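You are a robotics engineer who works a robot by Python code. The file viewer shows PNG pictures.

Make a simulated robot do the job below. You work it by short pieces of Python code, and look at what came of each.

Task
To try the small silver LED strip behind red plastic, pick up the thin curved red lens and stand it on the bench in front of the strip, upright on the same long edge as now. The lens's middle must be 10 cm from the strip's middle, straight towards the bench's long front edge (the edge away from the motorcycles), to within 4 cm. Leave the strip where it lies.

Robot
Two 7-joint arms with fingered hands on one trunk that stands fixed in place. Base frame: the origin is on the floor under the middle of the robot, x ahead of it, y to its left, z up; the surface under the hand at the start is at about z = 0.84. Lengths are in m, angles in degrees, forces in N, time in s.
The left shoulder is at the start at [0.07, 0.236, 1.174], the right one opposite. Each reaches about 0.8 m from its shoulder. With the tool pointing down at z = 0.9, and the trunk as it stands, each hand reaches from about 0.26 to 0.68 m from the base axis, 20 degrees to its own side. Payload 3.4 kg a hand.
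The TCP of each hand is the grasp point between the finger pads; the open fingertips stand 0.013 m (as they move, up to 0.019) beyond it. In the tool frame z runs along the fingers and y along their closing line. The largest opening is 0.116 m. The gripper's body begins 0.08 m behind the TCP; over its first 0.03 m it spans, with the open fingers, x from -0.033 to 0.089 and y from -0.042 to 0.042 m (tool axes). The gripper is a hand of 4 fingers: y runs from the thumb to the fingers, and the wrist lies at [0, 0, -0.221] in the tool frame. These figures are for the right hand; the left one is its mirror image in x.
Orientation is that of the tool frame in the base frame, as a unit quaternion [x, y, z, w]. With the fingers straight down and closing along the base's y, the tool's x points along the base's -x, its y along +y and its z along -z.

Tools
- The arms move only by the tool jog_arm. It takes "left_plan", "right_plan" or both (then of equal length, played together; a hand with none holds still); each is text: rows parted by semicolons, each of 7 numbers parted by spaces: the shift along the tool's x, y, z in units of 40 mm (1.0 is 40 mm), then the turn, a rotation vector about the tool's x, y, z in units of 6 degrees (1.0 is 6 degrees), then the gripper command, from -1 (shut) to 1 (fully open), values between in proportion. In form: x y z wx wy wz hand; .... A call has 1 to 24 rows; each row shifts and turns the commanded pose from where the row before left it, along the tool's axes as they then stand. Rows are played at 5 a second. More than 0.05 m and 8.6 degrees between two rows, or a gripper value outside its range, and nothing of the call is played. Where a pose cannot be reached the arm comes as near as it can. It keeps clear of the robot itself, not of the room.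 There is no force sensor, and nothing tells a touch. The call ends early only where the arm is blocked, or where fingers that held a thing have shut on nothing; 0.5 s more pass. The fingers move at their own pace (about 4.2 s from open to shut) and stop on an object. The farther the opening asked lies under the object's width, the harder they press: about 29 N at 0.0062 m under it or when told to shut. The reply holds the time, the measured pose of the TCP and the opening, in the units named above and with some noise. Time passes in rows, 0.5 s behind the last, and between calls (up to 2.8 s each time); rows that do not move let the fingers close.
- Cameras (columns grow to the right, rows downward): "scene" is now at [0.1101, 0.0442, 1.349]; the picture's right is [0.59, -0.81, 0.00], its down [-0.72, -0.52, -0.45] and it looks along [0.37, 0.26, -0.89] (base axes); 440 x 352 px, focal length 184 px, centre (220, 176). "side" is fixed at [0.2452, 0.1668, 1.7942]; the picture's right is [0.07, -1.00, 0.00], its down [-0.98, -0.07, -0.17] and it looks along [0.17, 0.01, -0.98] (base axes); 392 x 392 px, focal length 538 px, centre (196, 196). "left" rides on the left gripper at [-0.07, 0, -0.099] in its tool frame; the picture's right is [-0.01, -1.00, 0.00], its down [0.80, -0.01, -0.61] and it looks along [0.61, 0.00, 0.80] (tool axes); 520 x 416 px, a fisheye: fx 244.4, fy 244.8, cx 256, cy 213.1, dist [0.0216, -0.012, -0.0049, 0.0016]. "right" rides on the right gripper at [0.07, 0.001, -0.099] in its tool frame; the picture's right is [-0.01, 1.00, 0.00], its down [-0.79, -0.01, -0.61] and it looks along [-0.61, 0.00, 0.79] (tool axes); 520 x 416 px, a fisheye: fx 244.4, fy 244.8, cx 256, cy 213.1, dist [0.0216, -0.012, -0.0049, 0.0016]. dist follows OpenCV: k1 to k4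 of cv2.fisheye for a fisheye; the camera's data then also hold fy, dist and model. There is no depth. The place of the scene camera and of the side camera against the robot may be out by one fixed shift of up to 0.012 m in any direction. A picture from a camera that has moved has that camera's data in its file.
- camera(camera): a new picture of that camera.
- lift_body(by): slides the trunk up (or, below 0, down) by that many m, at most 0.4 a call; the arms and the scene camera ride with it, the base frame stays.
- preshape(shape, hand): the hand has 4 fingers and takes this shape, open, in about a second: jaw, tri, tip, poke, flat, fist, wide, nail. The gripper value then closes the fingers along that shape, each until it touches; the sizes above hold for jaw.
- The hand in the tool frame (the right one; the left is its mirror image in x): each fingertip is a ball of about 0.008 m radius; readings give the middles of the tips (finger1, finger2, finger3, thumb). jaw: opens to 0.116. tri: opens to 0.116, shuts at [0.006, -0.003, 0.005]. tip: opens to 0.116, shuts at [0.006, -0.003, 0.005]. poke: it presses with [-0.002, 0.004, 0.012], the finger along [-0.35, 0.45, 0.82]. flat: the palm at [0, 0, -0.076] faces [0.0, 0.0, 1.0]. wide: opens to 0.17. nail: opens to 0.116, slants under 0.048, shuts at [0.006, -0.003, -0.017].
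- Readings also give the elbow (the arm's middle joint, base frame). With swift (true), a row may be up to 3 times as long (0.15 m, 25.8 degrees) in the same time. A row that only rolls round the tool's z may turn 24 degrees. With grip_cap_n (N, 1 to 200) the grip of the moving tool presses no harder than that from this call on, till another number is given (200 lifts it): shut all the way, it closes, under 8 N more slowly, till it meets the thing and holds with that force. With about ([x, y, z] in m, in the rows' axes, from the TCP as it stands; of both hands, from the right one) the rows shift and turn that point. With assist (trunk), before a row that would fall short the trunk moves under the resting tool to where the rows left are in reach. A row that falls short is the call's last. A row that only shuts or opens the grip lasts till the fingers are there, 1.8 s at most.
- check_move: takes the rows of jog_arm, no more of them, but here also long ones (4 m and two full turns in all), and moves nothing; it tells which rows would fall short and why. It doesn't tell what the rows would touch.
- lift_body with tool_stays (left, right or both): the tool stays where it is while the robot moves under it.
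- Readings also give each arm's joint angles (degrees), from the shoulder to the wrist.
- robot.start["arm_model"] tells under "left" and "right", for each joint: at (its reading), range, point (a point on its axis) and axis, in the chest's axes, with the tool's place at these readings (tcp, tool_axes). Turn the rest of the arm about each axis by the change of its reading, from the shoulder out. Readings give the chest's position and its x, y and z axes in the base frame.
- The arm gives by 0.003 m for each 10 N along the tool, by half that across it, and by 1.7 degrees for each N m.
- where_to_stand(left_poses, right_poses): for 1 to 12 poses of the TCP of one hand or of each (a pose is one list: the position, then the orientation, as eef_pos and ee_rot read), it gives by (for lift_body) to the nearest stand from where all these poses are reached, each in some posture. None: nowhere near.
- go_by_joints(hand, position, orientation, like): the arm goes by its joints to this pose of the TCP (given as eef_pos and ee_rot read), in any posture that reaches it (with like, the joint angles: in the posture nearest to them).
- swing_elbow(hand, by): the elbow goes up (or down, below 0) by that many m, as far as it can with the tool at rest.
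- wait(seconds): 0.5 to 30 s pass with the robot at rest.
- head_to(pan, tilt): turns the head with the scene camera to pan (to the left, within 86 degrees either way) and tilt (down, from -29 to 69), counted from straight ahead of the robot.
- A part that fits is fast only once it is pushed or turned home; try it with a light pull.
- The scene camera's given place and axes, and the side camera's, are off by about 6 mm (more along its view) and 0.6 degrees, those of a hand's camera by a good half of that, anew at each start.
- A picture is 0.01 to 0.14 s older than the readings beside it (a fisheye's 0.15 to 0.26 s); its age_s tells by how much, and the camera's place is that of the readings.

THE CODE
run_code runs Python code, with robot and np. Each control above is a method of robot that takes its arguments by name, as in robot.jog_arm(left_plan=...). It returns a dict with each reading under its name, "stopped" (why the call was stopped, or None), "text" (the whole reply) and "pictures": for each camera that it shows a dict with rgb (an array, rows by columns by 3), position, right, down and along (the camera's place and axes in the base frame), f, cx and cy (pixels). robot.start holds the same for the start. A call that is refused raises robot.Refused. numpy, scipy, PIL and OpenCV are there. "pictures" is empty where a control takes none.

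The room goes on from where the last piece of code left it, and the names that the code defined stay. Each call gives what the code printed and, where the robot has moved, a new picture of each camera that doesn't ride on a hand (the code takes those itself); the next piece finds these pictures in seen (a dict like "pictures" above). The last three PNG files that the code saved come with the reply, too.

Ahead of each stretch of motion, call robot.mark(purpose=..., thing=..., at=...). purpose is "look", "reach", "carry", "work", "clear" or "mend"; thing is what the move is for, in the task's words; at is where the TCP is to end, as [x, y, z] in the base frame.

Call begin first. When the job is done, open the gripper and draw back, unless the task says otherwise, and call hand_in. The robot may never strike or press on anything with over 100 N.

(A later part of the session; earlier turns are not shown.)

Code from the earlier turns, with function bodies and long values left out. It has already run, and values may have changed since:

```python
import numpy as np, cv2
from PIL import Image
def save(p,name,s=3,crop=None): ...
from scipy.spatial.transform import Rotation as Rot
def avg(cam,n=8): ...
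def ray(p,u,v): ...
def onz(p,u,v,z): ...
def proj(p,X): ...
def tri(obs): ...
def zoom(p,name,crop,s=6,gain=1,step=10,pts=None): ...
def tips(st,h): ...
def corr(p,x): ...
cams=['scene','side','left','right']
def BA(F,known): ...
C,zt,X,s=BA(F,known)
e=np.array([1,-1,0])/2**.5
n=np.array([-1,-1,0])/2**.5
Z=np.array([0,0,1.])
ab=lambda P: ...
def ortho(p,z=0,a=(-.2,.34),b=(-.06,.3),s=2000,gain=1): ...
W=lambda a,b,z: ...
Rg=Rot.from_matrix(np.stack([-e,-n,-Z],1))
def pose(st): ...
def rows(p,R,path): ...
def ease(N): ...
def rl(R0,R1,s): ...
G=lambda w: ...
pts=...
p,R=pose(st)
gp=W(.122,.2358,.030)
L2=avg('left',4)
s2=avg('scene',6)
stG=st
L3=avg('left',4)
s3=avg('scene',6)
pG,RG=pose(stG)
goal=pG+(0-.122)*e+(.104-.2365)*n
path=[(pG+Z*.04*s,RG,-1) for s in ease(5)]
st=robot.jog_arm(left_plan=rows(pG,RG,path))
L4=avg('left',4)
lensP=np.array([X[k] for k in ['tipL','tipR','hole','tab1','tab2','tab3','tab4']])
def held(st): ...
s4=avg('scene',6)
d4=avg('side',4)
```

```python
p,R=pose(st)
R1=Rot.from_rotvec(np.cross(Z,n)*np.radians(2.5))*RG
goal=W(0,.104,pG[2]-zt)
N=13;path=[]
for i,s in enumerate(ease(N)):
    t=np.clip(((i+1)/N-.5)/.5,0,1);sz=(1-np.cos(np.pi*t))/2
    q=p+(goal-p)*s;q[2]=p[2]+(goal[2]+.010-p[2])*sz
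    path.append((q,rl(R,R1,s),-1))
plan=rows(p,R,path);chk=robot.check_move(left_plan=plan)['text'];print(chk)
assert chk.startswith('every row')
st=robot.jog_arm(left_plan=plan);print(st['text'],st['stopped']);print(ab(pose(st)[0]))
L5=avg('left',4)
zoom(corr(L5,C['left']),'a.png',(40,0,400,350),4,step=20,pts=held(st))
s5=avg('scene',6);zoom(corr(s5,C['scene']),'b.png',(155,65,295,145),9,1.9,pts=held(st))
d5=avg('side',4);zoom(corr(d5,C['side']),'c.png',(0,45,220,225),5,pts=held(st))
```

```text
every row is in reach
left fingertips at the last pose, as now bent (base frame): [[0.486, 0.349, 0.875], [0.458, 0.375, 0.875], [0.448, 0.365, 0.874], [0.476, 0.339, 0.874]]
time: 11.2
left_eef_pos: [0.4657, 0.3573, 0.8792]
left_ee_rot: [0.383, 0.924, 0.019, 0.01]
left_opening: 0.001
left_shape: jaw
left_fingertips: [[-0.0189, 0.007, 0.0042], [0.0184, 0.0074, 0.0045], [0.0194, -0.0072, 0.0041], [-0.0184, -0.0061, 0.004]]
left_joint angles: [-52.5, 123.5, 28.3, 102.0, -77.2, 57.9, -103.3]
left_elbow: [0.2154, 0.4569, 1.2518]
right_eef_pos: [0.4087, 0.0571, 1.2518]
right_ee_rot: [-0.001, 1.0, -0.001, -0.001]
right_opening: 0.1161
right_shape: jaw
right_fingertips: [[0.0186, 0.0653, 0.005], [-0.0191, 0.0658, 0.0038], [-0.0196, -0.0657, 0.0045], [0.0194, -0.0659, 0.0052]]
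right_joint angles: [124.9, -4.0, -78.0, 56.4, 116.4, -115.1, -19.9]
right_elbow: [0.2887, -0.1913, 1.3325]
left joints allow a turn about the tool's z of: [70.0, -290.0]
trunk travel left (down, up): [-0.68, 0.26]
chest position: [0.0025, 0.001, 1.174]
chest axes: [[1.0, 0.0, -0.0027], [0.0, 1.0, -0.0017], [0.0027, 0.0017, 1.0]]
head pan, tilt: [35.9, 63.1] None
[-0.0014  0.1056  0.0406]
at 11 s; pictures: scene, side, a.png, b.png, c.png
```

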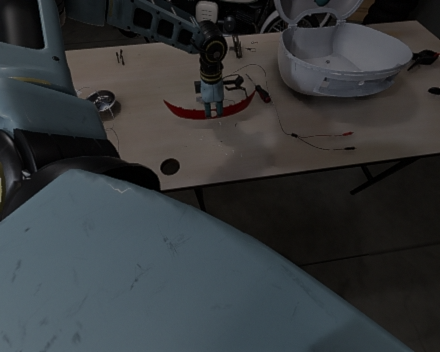

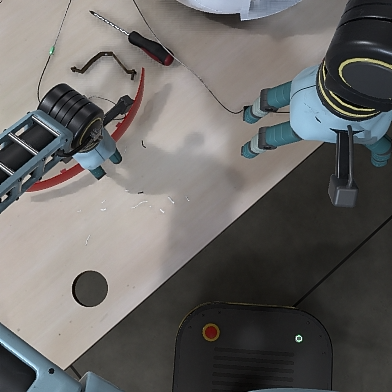

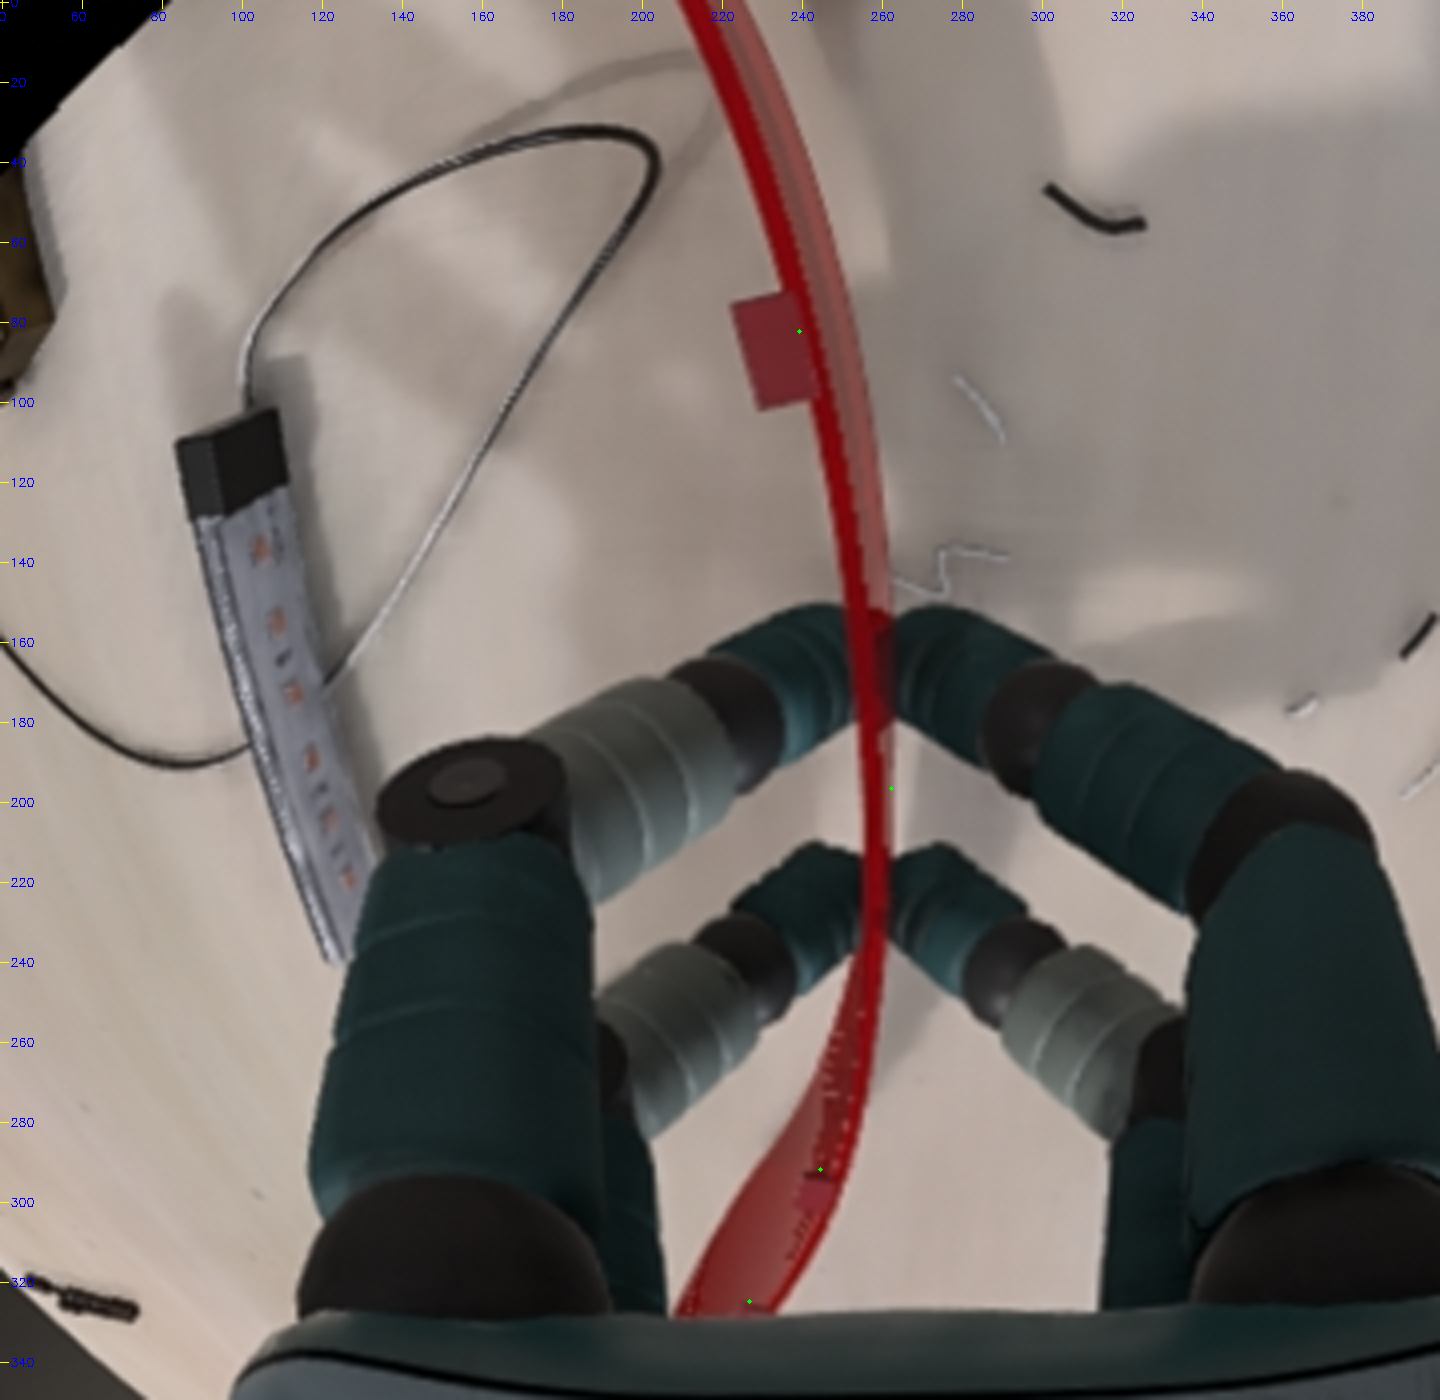

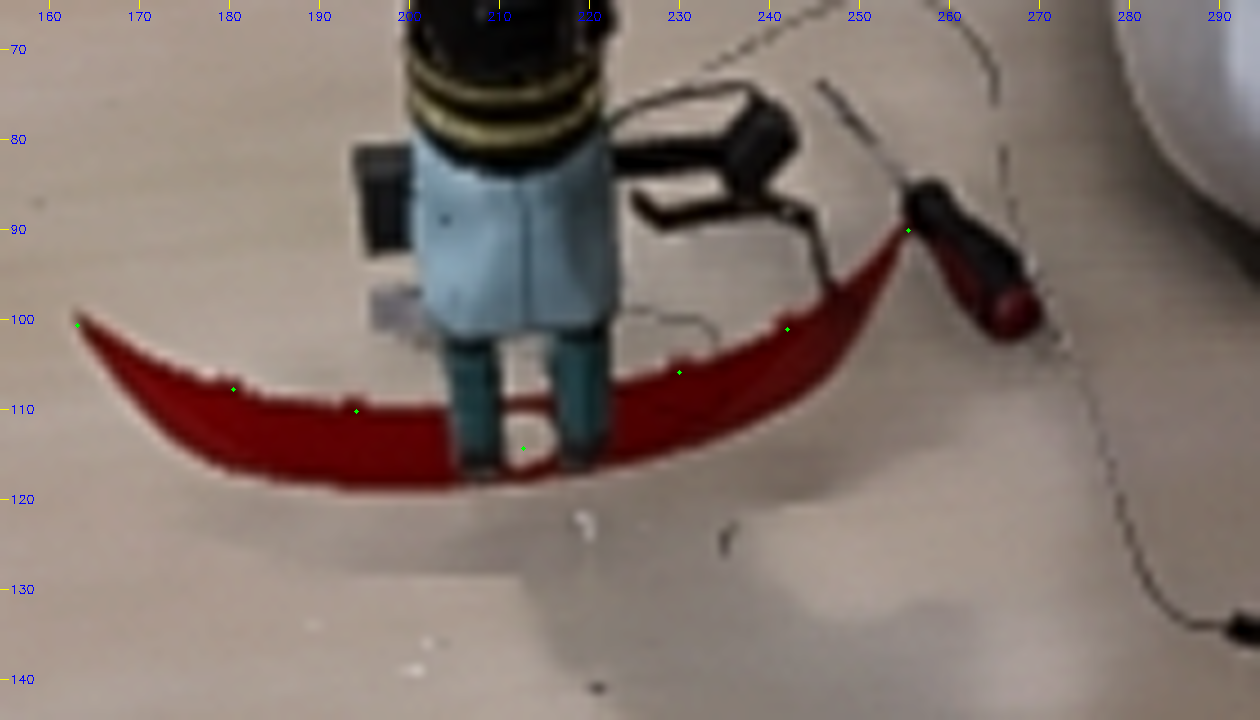

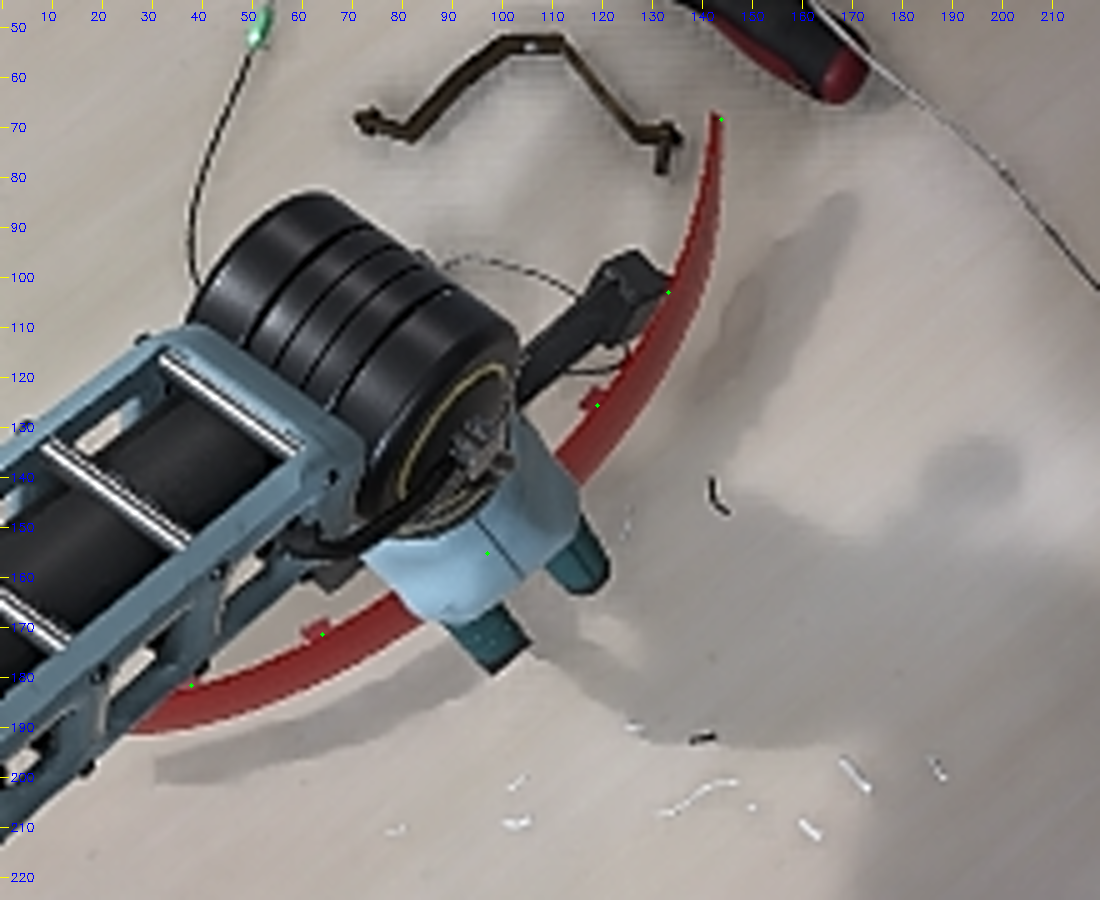

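```python
p,R=pose(st)
tg=p.copy();tg[2]=pG[2]-.0006;tg-=n*.001
path=[(p+(tg-p)*s,R,-1) for s in ease(5)]
st=robot.jog_arm(left_plan=rows(p,R,path));print(st['text'][:420],st['stopped']);print(ab(pose(st)[0]))
L6=avg('left',4)
zoom(corr(L6,C['left']),'a.png',(40,0,400,350),4,step=20,pts=held(st))
s6=avg('scene',6);zoom(corr(s6,C['scene']),'b.png',(155,65,295,145),9,1.9,pts=held(st))
```

```text
time: 12.5
left_eef_pos: [0.466, 0.3567, 0.8656]
left_ee_rot: [0.383, 0.924, 0.02, 0.009]
left_opening: 0.001
left_shape: jaw
left_fingertips: [[-0.0189, 0.007, 0.0042], [0.0184, 0.0074, 0.0045], [0.0194, -0.0072, 0.0041], [-0.0184, -0.0061, 0.004]]
left_joint angles: [-54.7, 124.3, 28.1, 101.0, -77.5, 55.9, -103.2]
left_elbow: [0.2211, 0.452, 1.2511]
right_eef_pos: [0.4087, 0.0571, 1.2518]
right_ee_rot: [-0.002, 1.0 None
[-0.0008  0.1058  0.027 ]
at 13 s; pictures: scene, side, a.png, b.png
```

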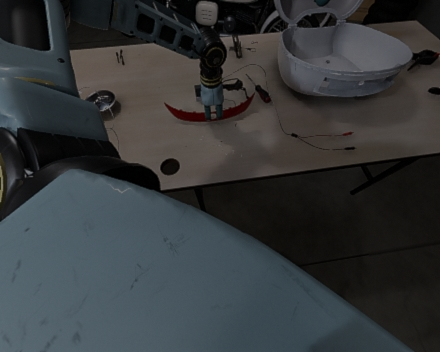

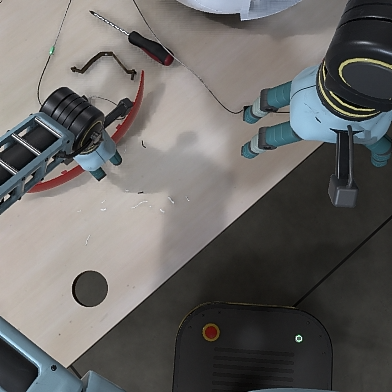

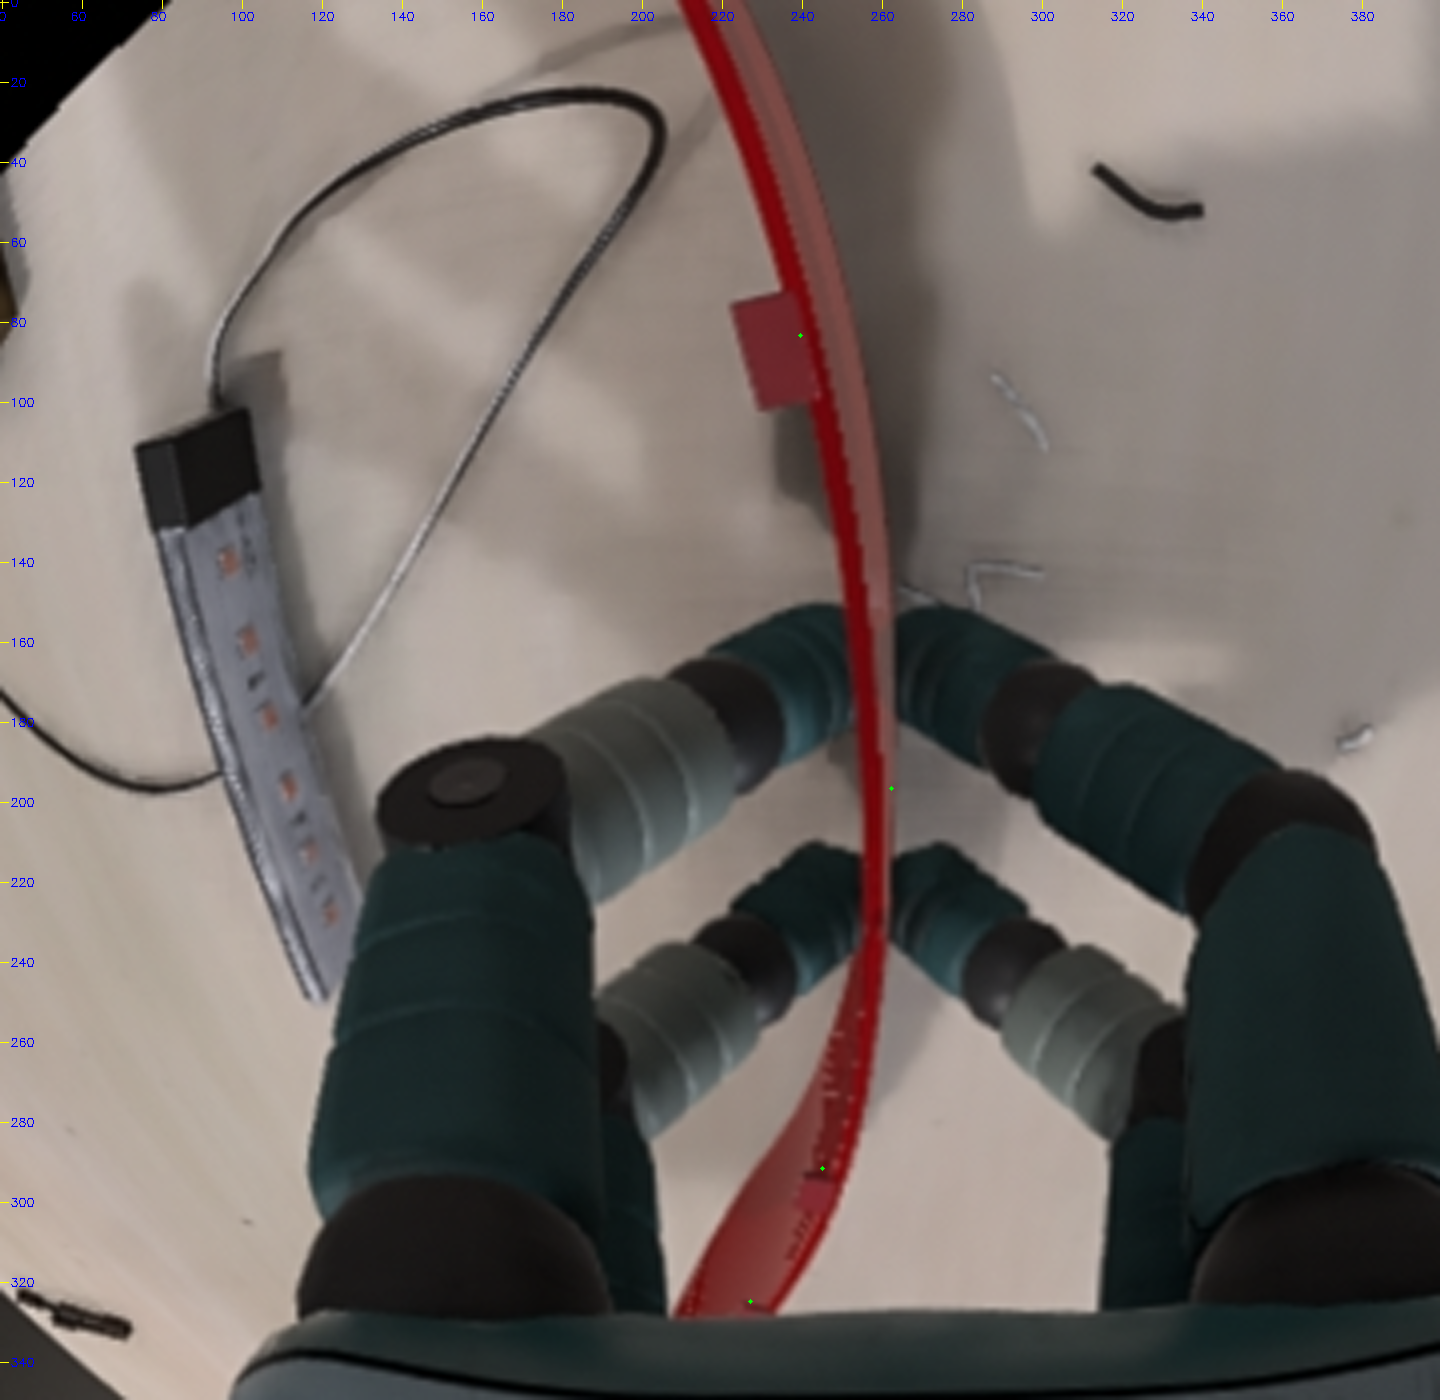

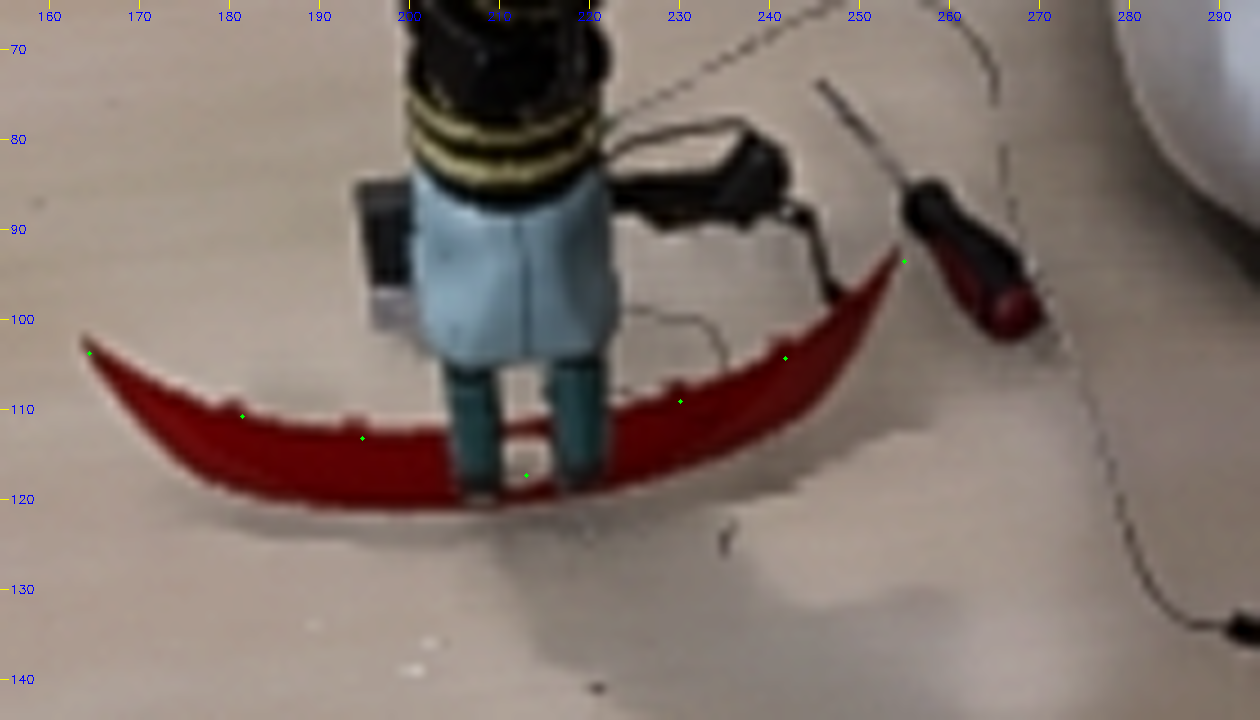

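```python
p,R=pose(st);end=W(-.03,.17,.19)
robot.mark(purpose='clear',thing='thin curved red lens',at=end.round(4).tolist())
st=robot.jog_arm(left_plan='0 0 0 0 0 0 %.3f'%G(.04));print(st['text'][:420],st['stopped']);print(ab(pose(st)[0]))
L7=avg('left',4)
zoom(corr(L7,C['left']),'a.png',(40,0,400,350),3,step=20,pts=held(st))
```

```text
time: 13.7
left_eef_pos: [0.4659, 0.3567, 0.8655]
left_ee_rot: [0.382, 0.924, 0.021, 0.009]
left_opening: 0.0404
left_shape: jaw
left_fingertips: [[-0.0192, 0.0279, 0.0043], [0.0188, 0.0279, 0.0047], [0.0187, -0.028, 0.0041], [-0.0191, -0.0281, 0.0042]]
left_joint angles: [-54.7, 124.3, 28.1, 101.0, -77.6, 55.9, -103.2]
left_elbow: [0.2211, 0.452, 1.2511]
right_eef_pos: [0.4087, 0.057, 1.2518]
right_ee_rot: [-0.002,  None
[-0.0008  0.1059  0.0269]
at 14 s; pictures: scene, side, a.png
```

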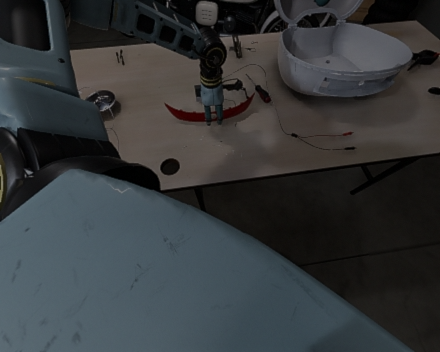

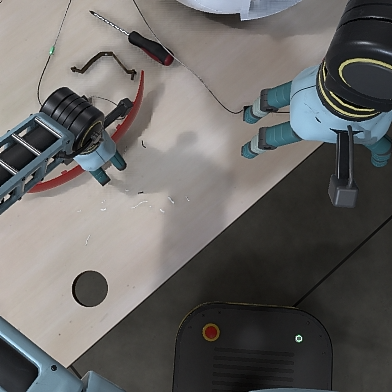

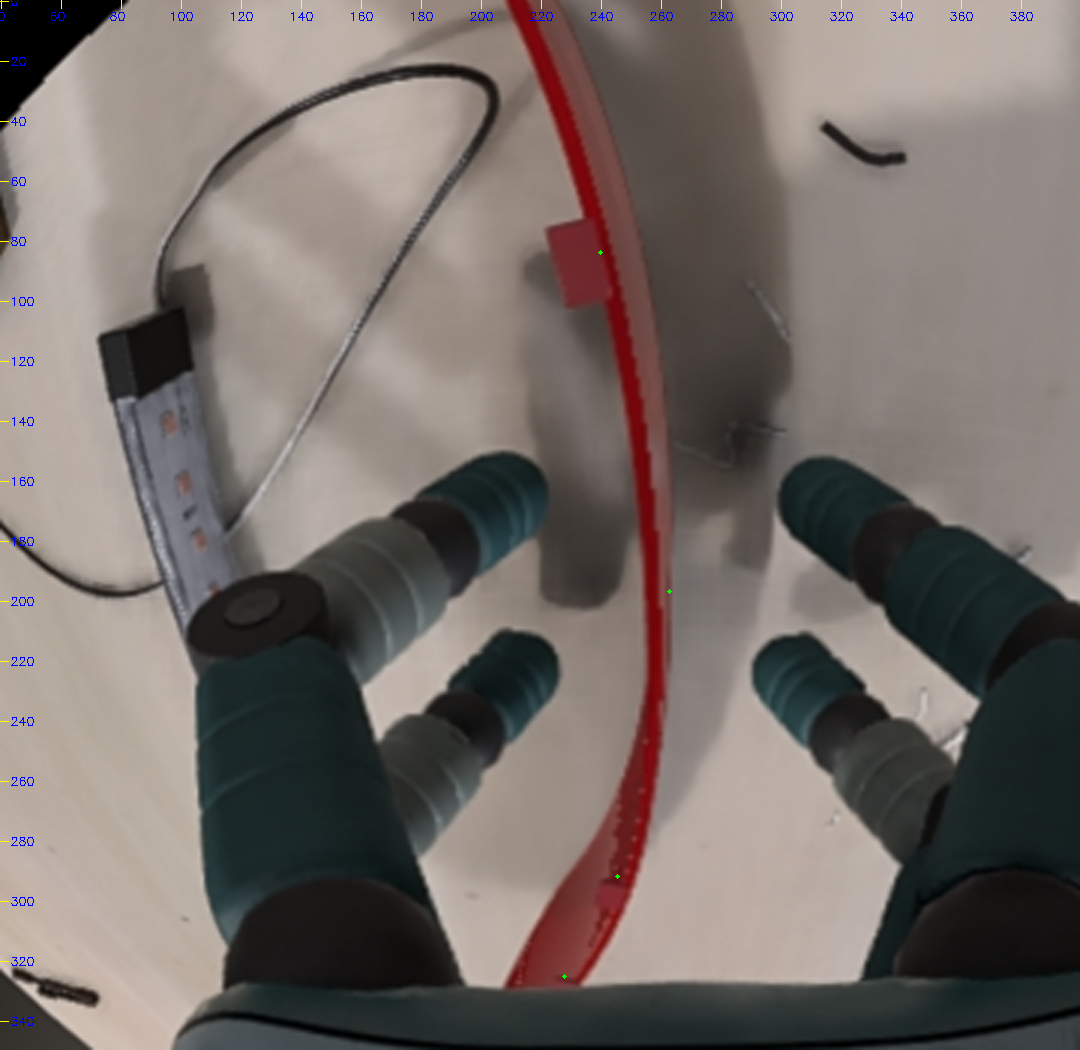

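```python
p,R=pose(st);end=W(-.15,.14,.21)
robot.mark(purpose='clear',thing='thin curved red lens',at=end.round(4).tolist())
c1=p+Z*.10;c2=p+Z*.16
path=[((1-s)**3*p+3*s*(1-s)**2*c1+3*s*s*(1-s)*c2+s**3*end,rl(R,Rg,s),1) for s in ease(14)]
plan=rows(p,R,path);chk=robot.check_move(left_plan=plan)['text'];print(chk)
assert chk.startswith('every row')
st=robot.jog_arm(left_plan=plan);print(st['text'][:420],st['stopped'])
PF={c:corr(avg(c,6),C[c]) for c in cams}
exp=lensP+(-.001-.122)*e+(.104-.2365)*n
pp=np.vstack([exp,X['stripL'],X['stripR']])
Image.fromarray(ortho(PF['side'],.02)).save('a.png')
zoom(PF['scene'],'b.png',(155,65,295,145),9,1.9,pts=pp)
zoom(PF['side'],'c.png',(0,45,220,225),5,pts=pp)
```

```text
every row is in reach
left fingertips at the last pose, as now bent (base frame): [[0.371, 0.445, 1.045], [0.344, 0.472, 1.043], [0.304, 0.433, 1.045], [0.331, 0.406, 1.045]]
time: 17.1
left_eef_pos: [0.3362, 0.4393, 1.049]
left_ee_rot: [0.385, 0.923, -0.001, 0.001]
left_opening: 0.116
left_shape: jaw
left_fingertips: [[-0.0191, 0.066, 0.0048], [0.0187, 0.0659, 0.0054], [0.0187, -0.0658, 0.0051], [-0.0193, -0.0662, 0.0047]]
left_joint angles: [-31.6, 79.1, 56.2, 118.2, -86.9, 115.4, -114.2]
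left_elbow: [0.0696, 0.5074, 1.1387]
right_eef_pos: [0.4089, 0.0571, 1.2516]
right_ee_rot: [-0.002, None
at 17 s; pictures: scene, side, a.png, b.png, c.png
```

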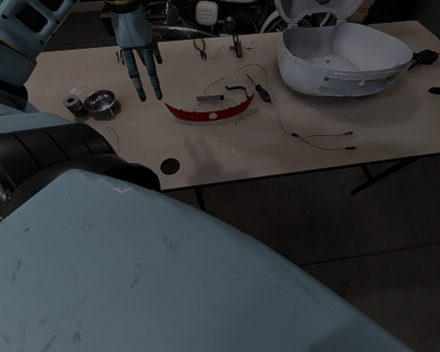

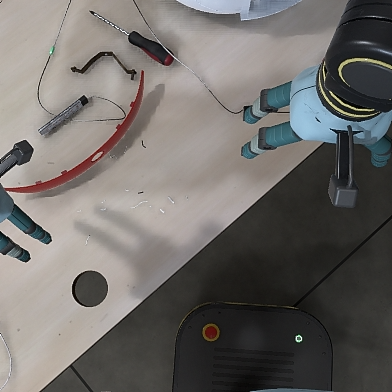

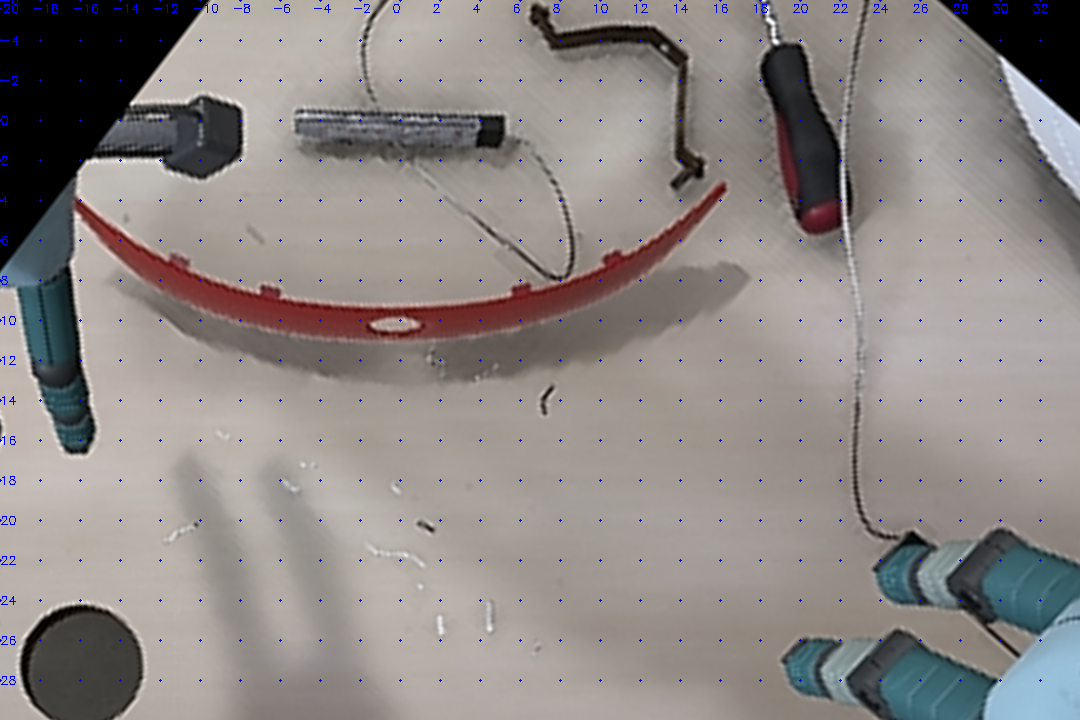

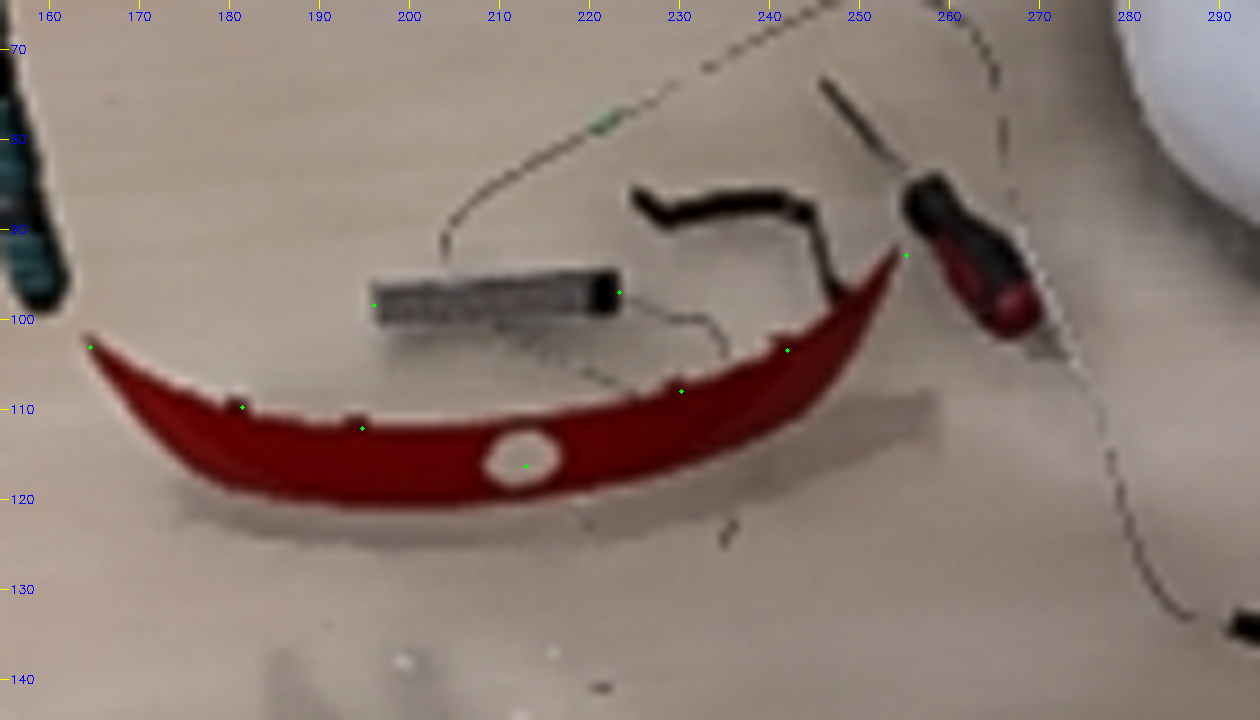

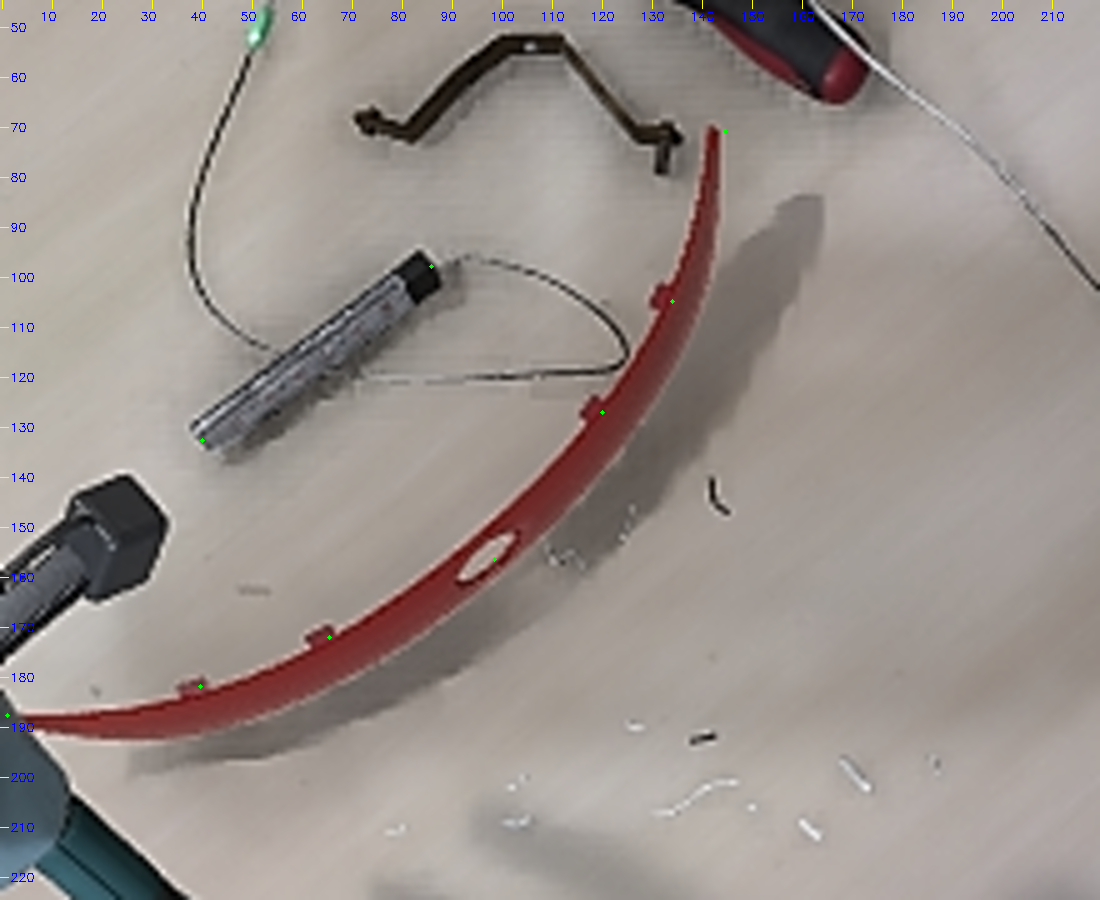

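Request:
hand_in()

```text
Handed in.
```

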